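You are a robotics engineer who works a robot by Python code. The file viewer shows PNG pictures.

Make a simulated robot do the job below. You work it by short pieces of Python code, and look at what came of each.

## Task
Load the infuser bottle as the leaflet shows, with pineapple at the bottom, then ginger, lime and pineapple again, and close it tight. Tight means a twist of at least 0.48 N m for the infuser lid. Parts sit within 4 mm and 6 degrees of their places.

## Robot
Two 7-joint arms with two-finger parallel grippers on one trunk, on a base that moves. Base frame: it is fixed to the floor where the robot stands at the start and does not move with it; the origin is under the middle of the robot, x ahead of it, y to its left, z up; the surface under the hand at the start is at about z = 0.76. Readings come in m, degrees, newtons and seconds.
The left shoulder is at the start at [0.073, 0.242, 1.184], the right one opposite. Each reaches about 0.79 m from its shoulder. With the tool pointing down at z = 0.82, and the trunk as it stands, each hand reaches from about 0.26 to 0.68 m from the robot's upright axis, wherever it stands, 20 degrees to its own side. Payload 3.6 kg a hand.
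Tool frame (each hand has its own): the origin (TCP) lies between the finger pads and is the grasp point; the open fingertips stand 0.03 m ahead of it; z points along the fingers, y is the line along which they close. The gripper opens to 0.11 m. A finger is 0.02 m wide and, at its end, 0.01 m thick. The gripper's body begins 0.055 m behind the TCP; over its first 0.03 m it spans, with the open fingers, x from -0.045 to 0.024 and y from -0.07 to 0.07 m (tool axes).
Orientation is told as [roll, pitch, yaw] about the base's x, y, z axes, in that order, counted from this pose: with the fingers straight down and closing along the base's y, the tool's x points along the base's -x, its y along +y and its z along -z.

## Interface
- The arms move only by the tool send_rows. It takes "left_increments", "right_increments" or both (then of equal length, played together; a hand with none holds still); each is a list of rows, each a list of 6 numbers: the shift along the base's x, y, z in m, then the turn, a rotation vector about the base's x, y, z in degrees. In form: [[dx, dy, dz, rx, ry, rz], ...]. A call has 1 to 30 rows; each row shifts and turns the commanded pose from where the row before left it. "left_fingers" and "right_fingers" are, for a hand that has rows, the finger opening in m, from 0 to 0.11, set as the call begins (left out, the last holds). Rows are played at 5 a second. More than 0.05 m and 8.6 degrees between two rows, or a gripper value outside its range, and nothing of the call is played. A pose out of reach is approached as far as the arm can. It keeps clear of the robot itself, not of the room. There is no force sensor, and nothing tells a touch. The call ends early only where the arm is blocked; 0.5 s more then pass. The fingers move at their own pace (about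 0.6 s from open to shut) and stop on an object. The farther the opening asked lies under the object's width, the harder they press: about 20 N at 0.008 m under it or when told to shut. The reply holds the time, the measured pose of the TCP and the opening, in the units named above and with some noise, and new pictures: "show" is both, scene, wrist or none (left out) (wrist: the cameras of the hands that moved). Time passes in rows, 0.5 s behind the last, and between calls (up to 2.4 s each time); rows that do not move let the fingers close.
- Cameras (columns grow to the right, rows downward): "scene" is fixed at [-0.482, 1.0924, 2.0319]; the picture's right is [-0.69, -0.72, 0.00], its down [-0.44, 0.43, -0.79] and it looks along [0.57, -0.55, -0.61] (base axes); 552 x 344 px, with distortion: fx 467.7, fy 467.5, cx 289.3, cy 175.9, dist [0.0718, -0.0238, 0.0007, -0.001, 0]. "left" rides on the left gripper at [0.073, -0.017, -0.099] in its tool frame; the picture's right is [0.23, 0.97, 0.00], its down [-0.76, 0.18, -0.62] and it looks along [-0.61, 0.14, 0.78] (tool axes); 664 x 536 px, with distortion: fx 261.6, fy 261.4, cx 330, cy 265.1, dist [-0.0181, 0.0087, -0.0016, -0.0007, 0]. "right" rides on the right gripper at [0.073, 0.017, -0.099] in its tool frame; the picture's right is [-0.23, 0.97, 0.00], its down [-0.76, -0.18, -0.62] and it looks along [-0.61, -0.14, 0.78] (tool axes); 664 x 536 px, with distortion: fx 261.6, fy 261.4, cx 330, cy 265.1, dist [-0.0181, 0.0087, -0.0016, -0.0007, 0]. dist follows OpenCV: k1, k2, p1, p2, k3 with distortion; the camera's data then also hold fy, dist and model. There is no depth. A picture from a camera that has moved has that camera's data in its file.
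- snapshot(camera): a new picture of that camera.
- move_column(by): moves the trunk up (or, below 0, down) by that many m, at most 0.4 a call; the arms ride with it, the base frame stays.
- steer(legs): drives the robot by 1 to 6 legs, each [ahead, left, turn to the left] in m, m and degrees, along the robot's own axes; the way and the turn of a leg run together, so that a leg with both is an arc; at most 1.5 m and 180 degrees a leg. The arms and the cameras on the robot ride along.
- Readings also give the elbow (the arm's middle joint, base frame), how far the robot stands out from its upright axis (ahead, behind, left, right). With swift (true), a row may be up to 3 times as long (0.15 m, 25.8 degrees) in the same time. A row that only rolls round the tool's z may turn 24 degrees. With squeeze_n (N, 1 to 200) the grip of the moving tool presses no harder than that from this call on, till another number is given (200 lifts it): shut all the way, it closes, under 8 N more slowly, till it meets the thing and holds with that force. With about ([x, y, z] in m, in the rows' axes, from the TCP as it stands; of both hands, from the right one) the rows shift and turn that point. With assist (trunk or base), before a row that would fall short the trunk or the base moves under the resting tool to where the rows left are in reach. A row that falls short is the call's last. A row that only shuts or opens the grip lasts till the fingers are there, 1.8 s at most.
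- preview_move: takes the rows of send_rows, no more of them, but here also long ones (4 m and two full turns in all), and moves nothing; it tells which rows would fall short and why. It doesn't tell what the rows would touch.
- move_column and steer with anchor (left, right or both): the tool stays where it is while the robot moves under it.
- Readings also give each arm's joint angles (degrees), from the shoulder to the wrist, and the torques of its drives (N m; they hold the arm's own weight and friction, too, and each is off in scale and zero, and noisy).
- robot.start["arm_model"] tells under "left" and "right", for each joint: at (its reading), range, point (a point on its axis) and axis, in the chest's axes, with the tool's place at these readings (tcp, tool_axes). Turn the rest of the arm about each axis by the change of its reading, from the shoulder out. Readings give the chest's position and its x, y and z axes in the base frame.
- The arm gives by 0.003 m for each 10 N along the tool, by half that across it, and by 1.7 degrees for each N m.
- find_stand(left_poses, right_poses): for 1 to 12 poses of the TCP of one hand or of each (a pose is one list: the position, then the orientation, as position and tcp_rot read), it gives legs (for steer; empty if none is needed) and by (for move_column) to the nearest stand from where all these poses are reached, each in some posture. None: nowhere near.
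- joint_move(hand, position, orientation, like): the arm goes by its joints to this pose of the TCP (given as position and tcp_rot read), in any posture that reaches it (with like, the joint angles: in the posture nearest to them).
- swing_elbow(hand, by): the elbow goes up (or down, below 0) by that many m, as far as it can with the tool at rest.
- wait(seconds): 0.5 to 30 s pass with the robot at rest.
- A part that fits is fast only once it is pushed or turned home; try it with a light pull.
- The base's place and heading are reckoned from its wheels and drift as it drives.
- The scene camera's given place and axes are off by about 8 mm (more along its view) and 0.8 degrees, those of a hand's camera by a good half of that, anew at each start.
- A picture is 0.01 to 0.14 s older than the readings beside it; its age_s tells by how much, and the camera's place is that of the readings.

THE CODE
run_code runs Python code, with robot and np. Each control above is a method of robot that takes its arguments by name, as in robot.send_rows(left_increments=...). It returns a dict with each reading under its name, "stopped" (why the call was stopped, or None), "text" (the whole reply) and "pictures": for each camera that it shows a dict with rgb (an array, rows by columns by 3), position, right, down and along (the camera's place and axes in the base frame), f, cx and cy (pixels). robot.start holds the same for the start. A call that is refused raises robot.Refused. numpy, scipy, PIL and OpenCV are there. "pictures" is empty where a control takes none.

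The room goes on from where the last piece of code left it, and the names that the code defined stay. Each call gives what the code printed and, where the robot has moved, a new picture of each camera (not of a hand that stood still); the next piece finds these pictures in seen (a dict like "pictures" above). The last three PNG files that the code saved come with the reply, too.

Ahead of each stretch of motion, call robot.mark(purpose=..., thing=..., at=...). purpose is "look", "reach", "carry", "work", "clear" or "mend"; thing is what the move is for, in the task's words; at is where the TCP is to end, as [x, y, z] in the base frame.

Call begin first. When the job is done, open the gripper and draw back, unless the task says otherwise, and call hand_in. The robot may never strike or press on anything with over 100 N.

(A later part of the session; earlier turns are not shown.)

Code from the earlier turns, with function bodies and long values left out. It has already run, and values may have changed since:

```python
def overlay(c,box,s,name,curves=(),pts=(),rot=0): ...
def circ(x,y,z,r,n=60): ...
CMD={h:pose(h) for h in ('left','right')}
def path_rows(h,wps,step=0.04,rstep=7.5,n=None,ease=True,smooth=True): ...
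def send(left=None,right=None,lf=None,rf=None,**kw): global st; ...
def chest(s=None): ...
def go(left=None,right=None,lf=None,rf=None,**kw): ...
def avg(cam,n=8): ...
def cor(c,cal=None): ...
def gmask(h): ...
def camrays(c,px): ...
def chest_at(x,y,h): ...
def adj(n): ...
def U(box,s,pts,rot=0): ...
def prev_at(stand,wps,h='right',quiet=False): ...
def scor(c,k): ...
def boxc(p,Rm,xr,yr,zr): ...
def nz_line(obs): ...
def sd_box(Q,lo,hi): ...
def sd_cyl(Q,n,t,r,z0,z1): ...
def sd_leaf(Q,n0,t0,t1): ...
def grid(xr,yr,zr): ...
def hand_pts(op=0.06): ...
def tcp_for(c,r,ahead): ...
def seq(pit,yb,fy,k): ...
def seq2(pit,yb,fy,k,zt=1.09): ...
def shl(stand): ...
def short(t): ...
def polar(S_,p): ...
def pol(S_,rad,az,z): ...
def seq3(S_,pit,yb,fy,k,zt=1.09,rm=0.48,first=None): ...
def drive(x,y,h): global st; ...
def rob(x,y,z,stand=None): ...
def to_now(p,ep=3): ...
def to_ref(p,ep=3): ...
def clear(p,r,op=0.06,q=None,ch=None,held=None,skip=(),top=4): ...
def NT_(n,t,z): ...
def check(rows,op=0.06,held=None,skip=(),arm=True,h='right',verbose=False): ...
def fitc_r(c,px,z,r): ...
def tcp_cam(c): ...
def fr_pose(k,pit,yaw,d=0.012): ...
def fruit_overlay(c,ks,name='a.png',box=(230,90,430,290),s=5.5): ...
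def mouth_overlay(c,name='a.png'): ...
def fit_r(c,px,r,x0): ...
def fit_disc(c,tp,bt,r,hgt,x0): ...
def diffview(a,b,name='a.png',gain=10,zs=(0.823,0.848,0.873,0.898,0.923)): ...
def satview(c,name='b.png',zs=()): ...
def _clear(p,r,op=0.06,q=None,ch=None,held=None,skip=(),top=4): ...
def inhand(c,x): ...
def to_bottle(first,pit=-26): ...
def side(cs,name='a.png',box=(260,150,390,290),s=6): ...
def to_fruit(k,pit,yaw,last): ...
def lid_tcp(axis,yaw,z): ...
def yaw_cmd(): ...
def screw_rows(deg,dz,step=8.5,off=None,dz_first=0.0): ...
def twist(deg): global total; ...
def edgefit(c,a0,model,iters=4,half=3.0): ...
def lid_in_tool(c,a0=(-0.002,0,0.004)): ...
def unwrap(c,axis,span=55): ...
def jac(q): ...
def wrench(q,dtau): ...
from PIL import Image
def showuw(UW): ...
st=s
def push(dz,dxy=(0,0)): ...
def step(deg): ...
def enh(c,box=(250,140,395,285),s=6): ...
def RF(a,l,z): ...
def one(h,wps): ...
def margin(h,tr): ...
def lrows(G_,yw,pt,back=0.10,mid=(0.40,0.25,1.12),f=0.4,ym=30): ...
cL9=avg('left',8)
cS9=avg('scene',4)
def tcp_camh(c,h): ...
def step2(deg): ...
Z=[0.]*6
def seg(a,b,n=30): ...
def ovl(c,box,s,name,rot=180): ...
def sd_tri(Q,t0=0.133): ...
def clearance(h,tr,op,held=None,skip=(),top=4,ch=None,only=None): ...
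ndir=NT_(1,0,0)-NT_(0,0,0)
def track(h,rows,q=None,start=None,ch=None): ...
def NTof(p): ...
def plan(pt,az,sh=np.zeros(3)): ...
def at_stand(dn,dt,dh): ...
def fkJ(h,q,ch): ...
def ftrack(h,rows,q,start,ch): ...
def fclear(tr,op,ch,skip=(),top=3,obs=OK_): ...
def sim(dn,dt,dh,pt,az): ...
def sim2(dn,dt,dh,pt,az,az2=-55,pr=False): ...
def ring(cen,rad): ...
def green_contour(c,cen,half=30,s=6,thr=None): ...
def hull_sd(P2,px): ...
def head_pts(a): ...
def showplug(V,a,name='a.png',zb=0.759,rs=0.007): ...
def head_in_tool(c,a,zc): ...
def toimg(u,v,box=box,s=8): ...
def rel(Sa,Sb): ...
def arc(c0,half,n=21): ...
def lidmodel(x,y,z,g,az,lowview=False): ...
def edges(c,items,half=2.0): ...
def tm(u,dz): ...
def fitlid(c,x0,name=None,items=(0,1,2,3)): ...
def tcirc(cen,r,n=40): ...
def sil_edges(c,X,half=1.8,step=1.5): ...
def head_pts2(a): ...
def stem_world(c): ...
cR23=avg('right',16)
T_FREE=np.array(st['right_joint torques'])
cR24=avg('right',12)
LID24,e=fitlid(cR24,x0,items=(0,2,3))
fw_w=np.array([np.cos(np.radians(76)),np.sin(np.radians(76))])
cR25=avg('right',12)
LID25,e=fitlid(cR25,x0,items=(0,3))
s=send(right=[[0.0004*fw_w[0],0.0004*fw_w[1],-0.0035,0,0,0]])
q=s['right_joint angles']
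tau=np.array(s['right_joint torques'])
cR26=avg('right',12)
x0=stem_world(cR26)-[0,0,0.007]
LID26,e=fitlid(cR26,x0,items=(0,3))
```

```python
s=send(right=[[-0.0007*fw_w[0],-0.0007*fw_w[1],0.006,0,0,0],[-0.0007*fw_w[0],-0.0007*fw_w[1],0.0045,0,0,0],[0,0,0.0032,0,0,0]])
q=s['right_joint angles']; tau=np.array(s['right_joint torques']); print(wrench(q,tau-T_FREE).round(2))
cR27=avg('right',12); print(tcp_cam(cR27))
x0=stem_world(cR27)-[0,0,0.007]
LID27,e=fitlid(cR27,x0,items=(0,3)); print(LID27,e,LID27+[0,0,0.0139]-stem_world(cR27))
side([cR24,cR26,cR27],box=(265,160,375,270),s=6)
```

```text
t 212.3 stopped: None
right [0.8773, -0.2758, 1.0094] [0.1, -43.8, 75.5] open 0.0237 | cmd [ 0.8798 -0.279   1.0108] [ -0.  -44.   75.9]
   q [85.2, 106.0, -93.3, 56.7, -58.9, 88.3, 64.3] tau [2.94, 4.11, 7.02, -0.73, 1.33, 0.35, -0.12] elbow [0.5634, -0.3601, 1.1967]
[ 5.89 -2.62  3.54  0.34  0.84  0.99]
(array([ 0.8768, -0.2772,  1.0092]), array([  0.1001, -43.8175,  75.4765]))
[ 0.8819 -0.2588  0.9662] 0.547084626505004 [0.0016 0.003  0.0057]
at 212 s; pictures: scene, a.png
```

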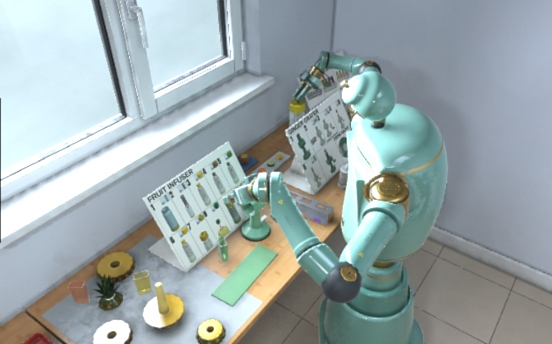

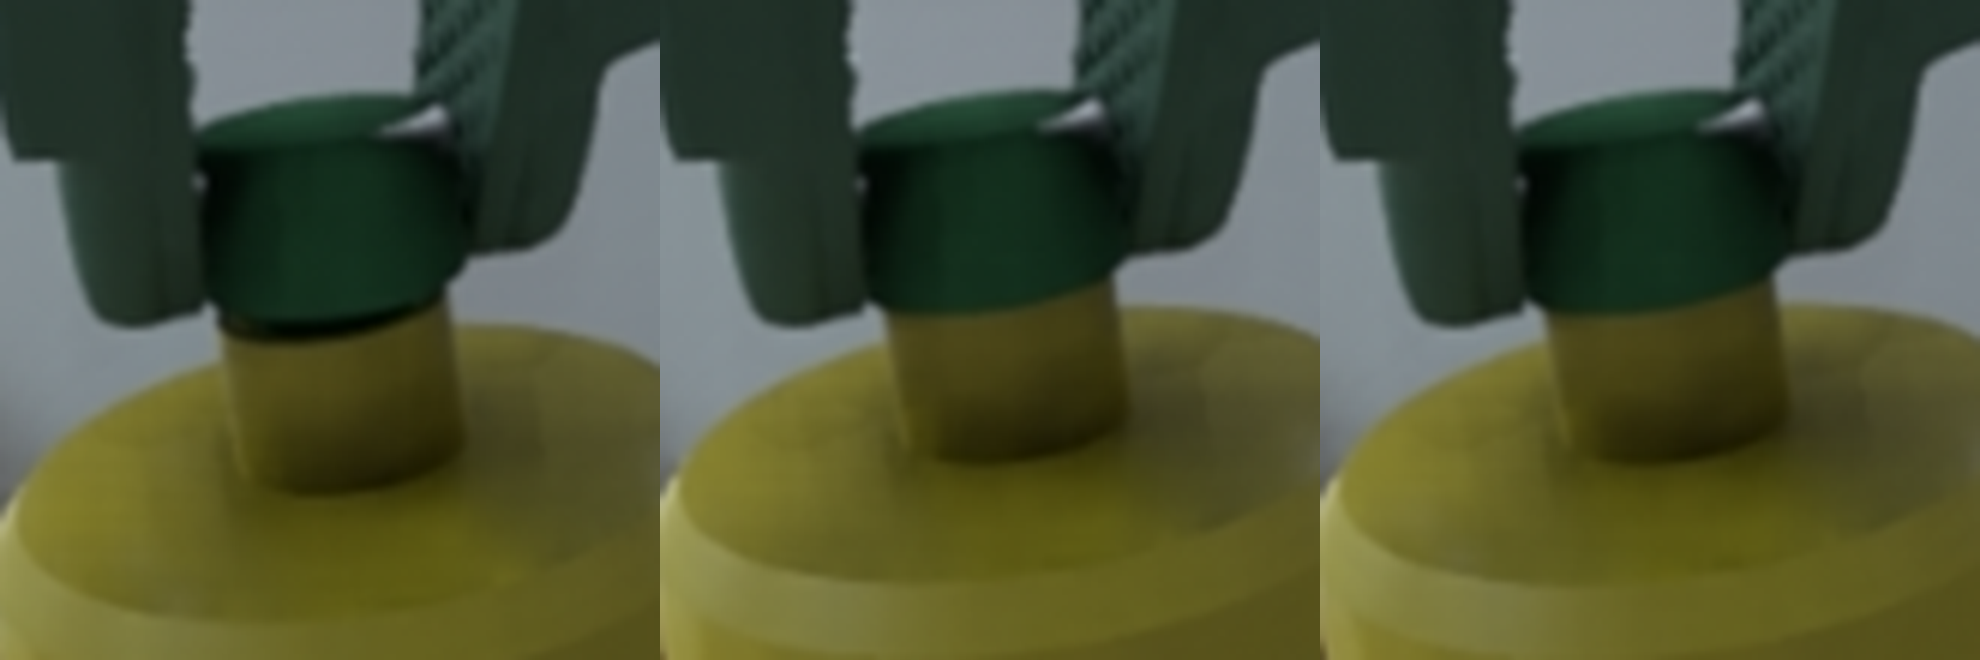

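```python
s=send(right=[[0,0,-0.003,0,0,0],[0,0,-0.0018,0,0,0]])
q=s['right_joint angles']; tau=np.array(s['right_joint torques']); print(wrench(q,tau-T_FREE).round(2))
p0=CMD['right'][0]; END=p0+[0,0,0.125]-0.045*ndir
robot.mark(purpose='clear',thing='green plug',at=[float(v) for v in END])
rows=[Z]*2+path_rows('right',[(p0+[0,0,0.035],None),(END,None)],step=0.025)
ch_=chest(); tr=ftrack('right',rows,st['right_joint angles'],CMD['right'],ch_); print(len(rows),fclear(tr,0.07,ch_,top=3))
s=go(right=rows,rf=0.07)
cR28=avg('right',12); cS28=avg('scene',16); cL28=avg('left',10)
Image.fromarray(cR28['rgb']).crop((200,0,400,150)).resize((1200,900),Image.LANCZOS).rotate(180).save('a.png')
Image.fromarray(cS28['rgb']).resize((1656,1032),Image.LANCZOS).save('s.png')
Image.fromarray(robot.start['pictures']['scene']['rgb']).resize((1656,1032),Image.LANCZOS).save('s0.png')
```

```text
t 213.0 stopped: None
right [0.8764, -0.2772, 1.008] [0.1, -44.1, 75.3] open 0.0237 | cmd [ 0.8798 -0.279   1.006 ] [ -0.  -44.   75.9]
   q [85.3, 105.8, -94.2, 56.1, -58.1, 88.2, 63.5] tau [2.63, 3.92, 4.62, -0.18, 0.66, 0.01, -0.08] elbow [0.5654, -0.3573, 1.196]
[ 3.4  -1.65 -2.82  0.36  0.4   0.53]
9 [(0.043, 'cam', 'grleaf', 0), (0.051, 'body', 'lolleaf', 0), (0.059, 'fing', 'lolleaf', 0)]
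every row is in reach
t 215.8 stopped: None
right [0.8338, -0.2859, 1.1322] [0.0, -44.1, 75.4] open 0.0701 | cmd [ 0.8357 -0.2882  1.131 ] [ -0.  -44.   75.9]
   q [81.3, 116.9, -70.6, 68.3, -73.8, 102.0, 73.7] tau [-0.05, 4.75, 6.25, 0.14, 0.87, 0.11, -0.22] elbow [0.5144, -0.3879, 1.2311]
at 216 s; pictures: scene, right, a.png, s.png, s0.png
```

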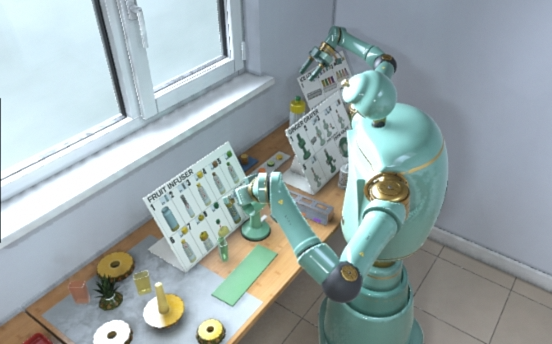

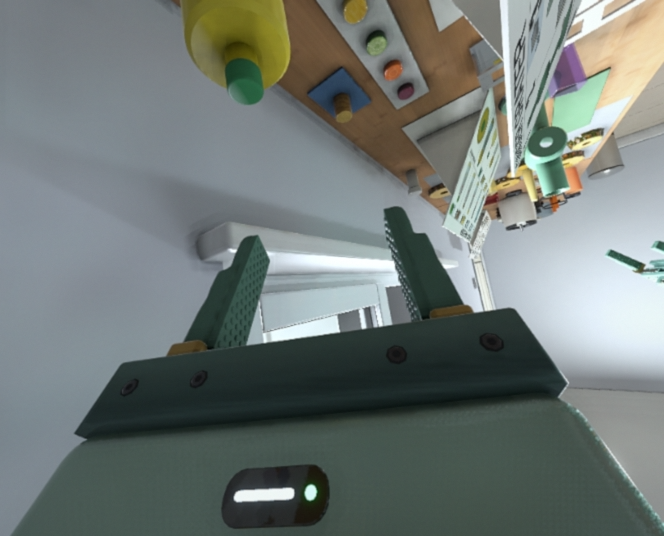

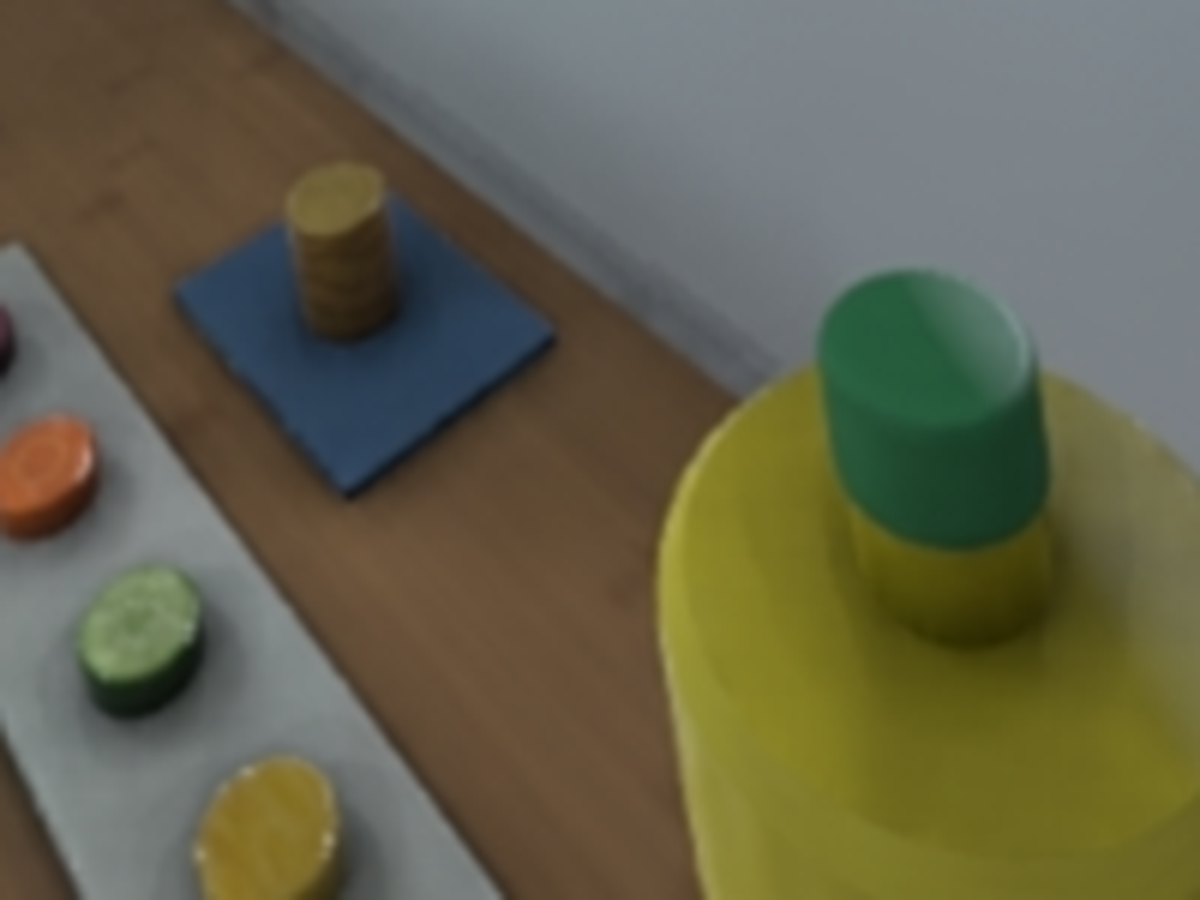

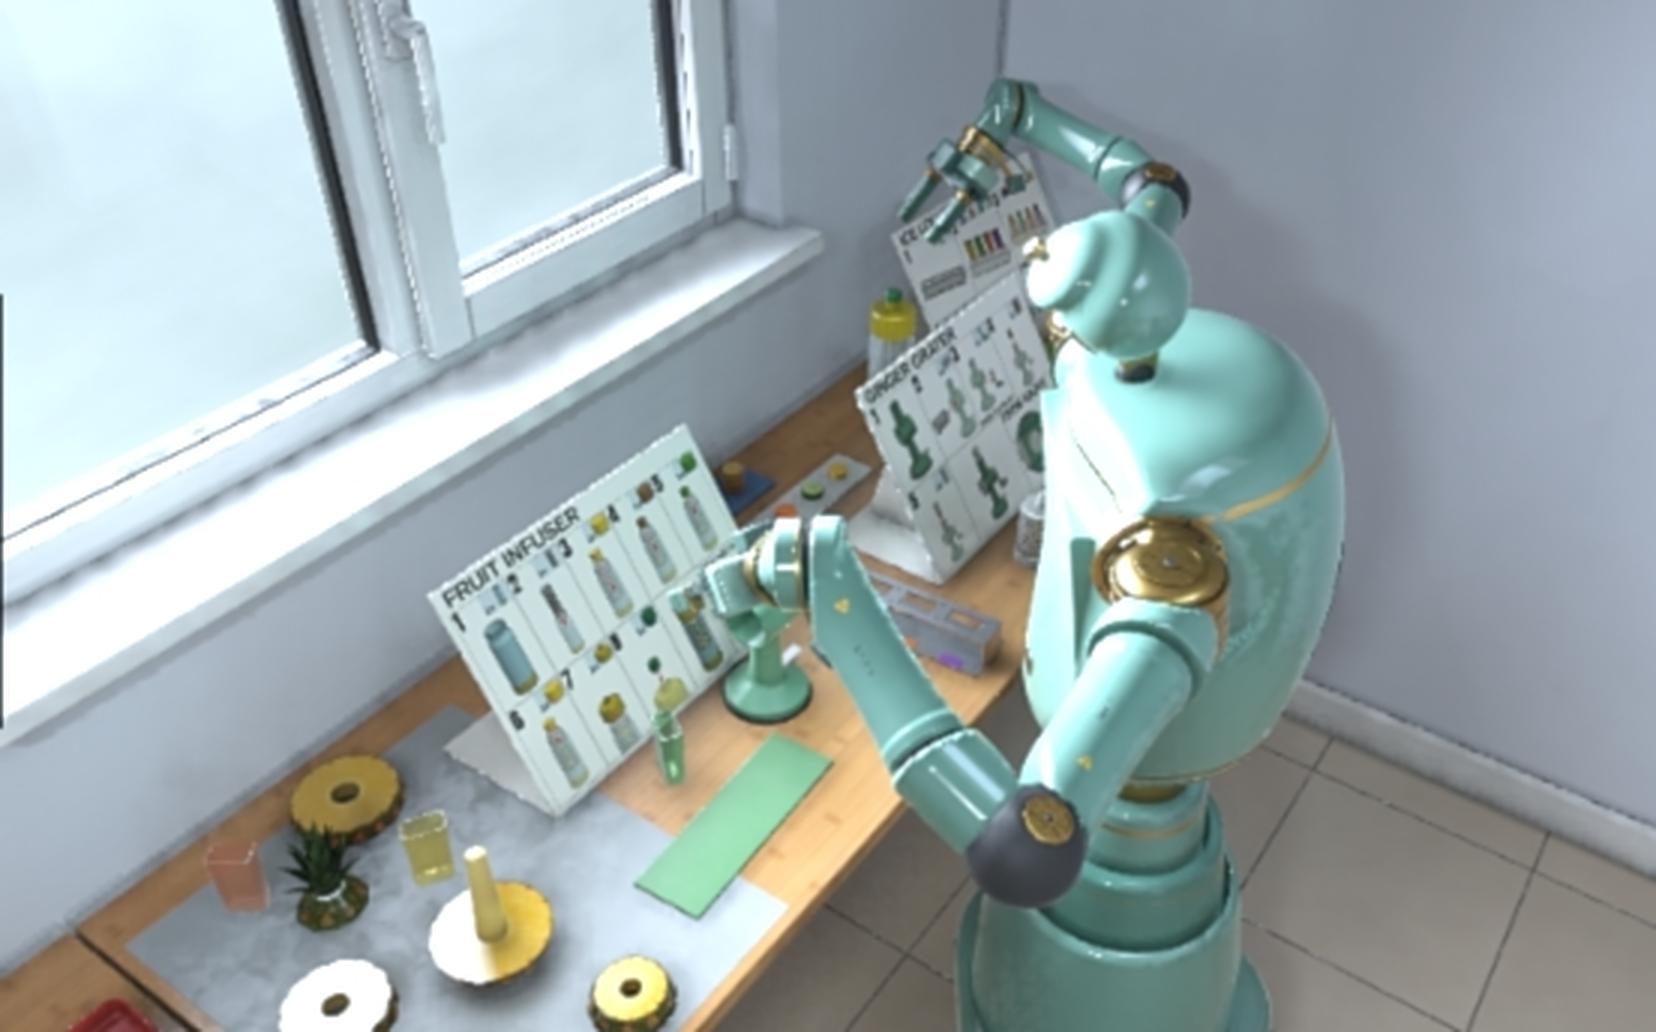

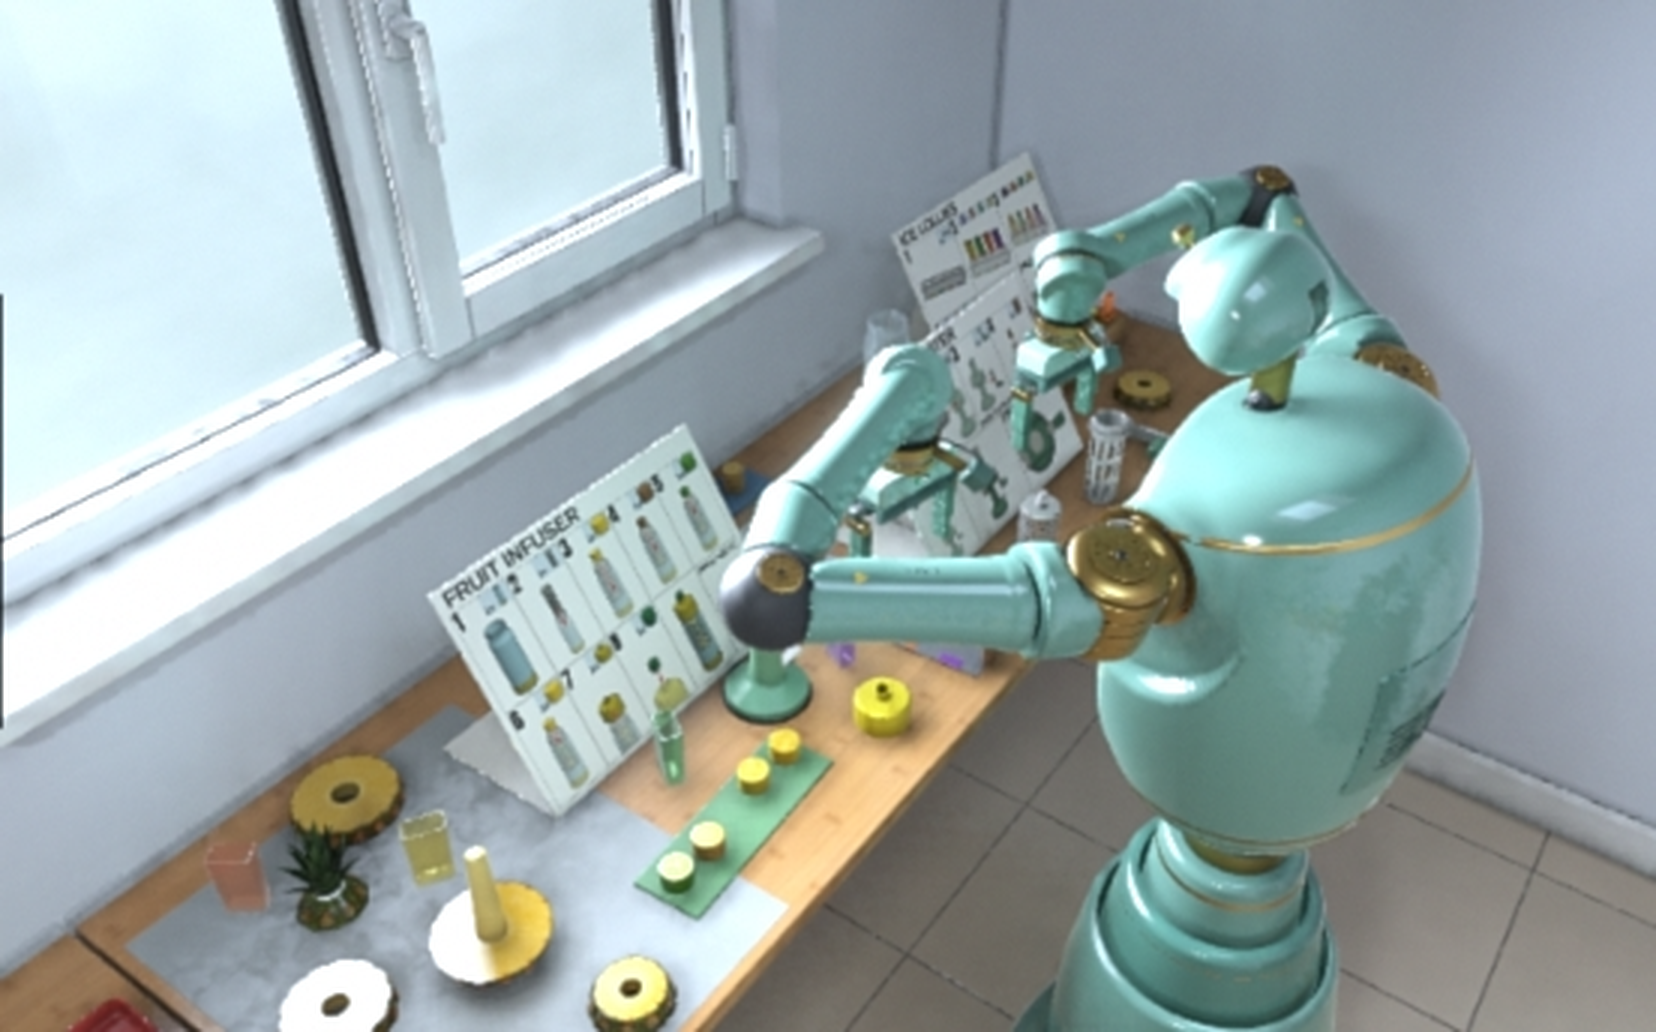

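```python
def stretch(im):
    im=im.astype(float); lo,hi=np.percentile(im,2),np.percentile(im,98); g=im.mean(2,keepdims=True); im=g+(im-g-np.median(im-g,axis=(0,1)))*3
    return np.clip((im-lo)/(hi-lo)*255,0,255).astype(np.uint8)
A=Image.fromarray(stretch(cR26['rgb'][0:100,225:365])).resize((980,700),Image.LANCZOS).rotate(180)
B=Image.fromarray(stretch(cS9['rgb'][98:138,254:279])).resize((437,700),Image.LANCZOS)
C=Image.fromarray(stretch(cL9['rgb'][240:302,270:345])).resize((846,700),Image.LANCZOS).rotate(180)
Image.fromarray(np.hstack([np.array(A),np.array(B)])).save('a.png'); C.save('b.png')
x,e=fitlid(cR28,[0.8803,-0.2625,0.9646],items=(0,3)); print(x,e)
cc=cor(cR28); overlay(cc,(170,0,310,120),8,'c.png',curves=[circ(*x,0.0317),circ(x[0],x[1],x[2]+0.0139,0.0125),circ(x[0],x[1],x[2]+0.0139+0.0148,0.012)],rot=180)
```

```text
[ 0.8786 -0.2651  0.9661] 0.4447458410583137
at 216 s; pictures: a.png, b.png, c.png
```

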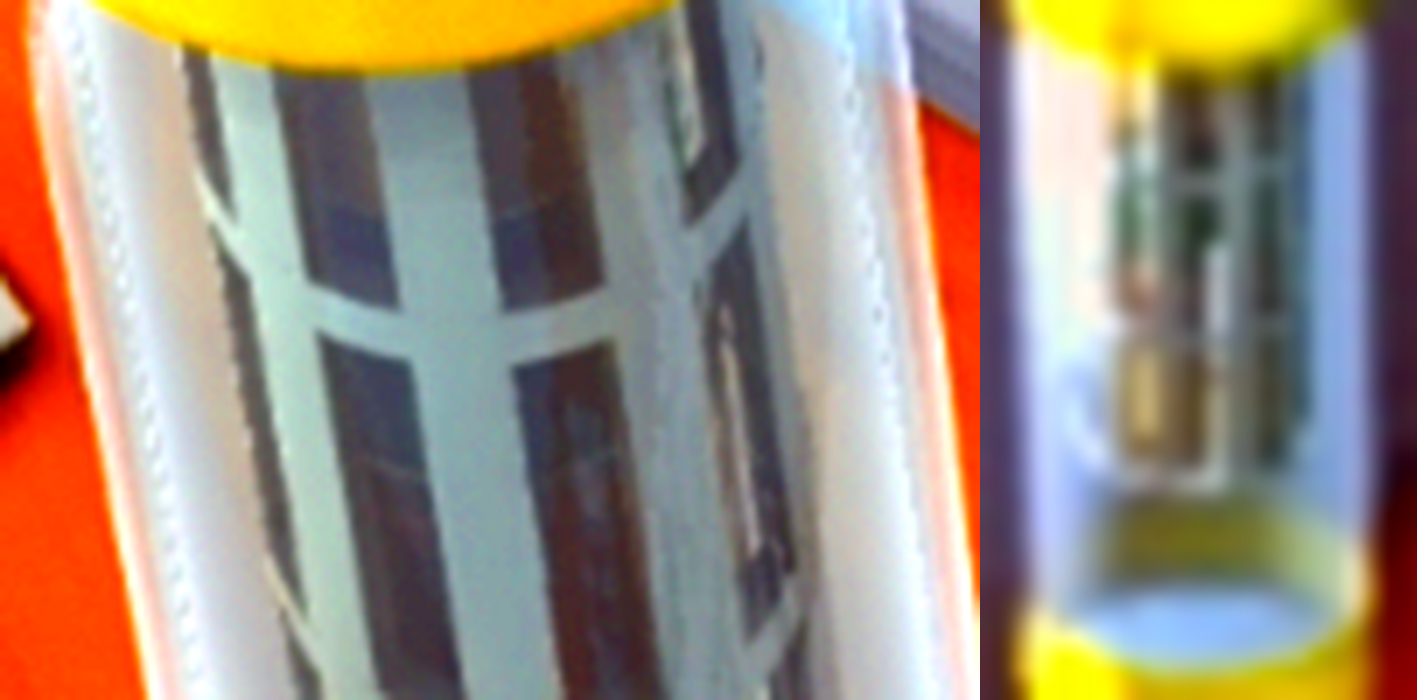

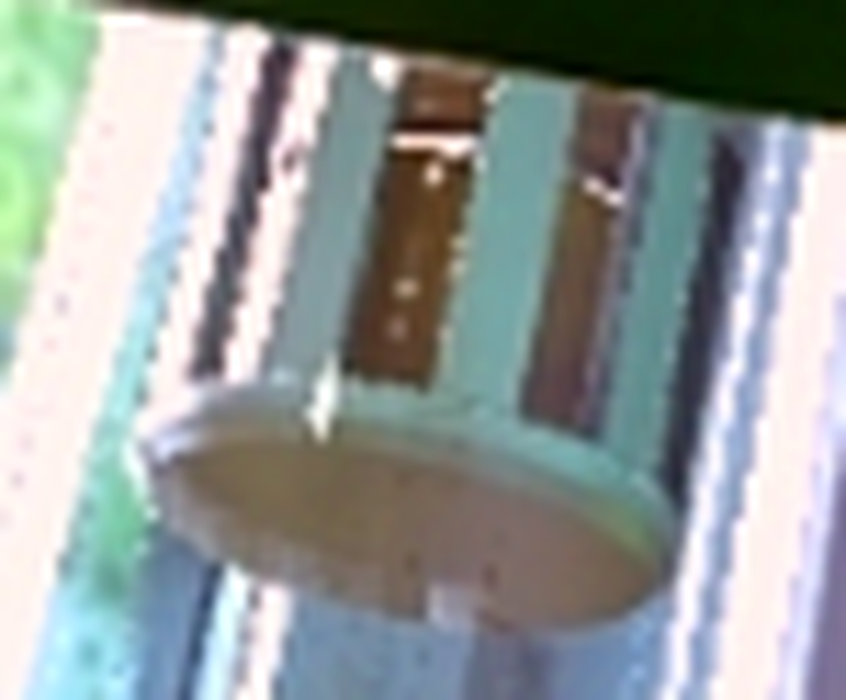

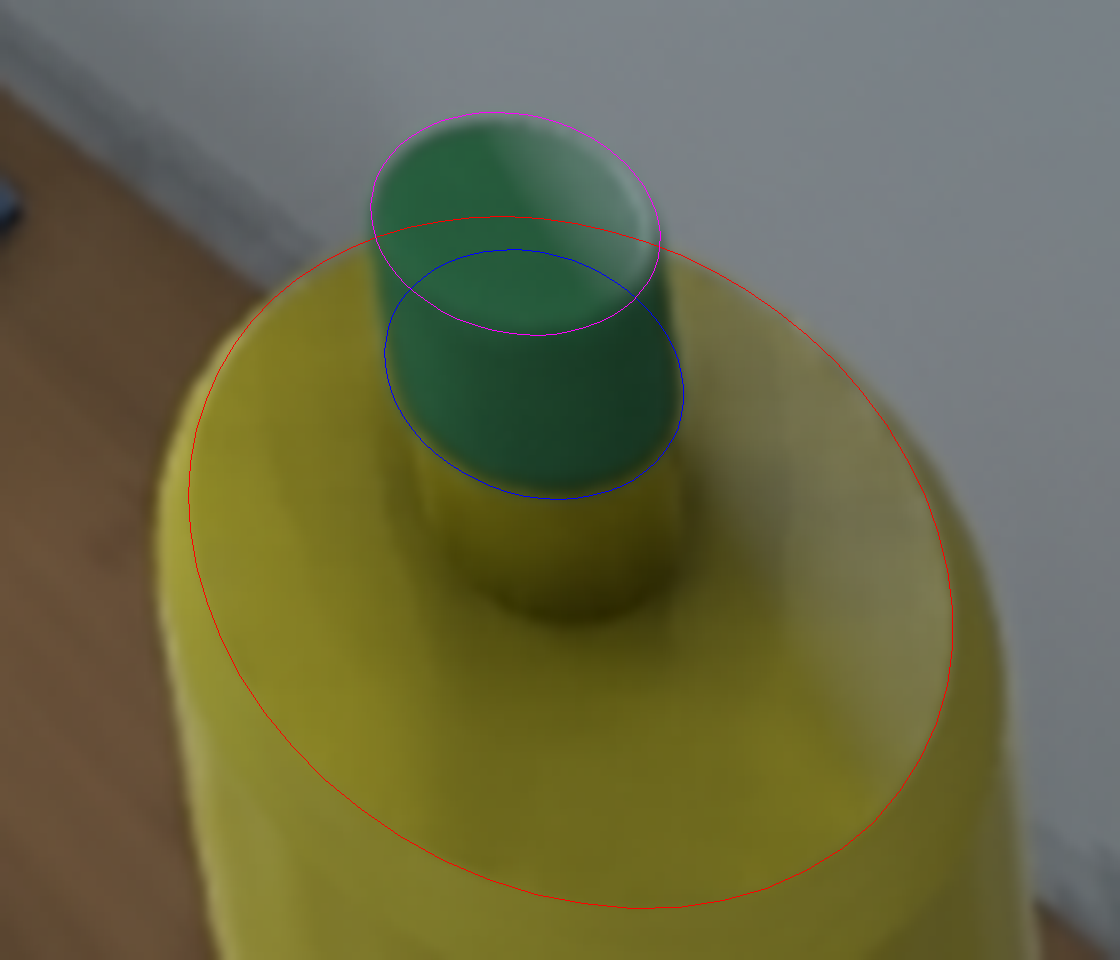

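Request:
hand_in()

```text
Handed in.
```

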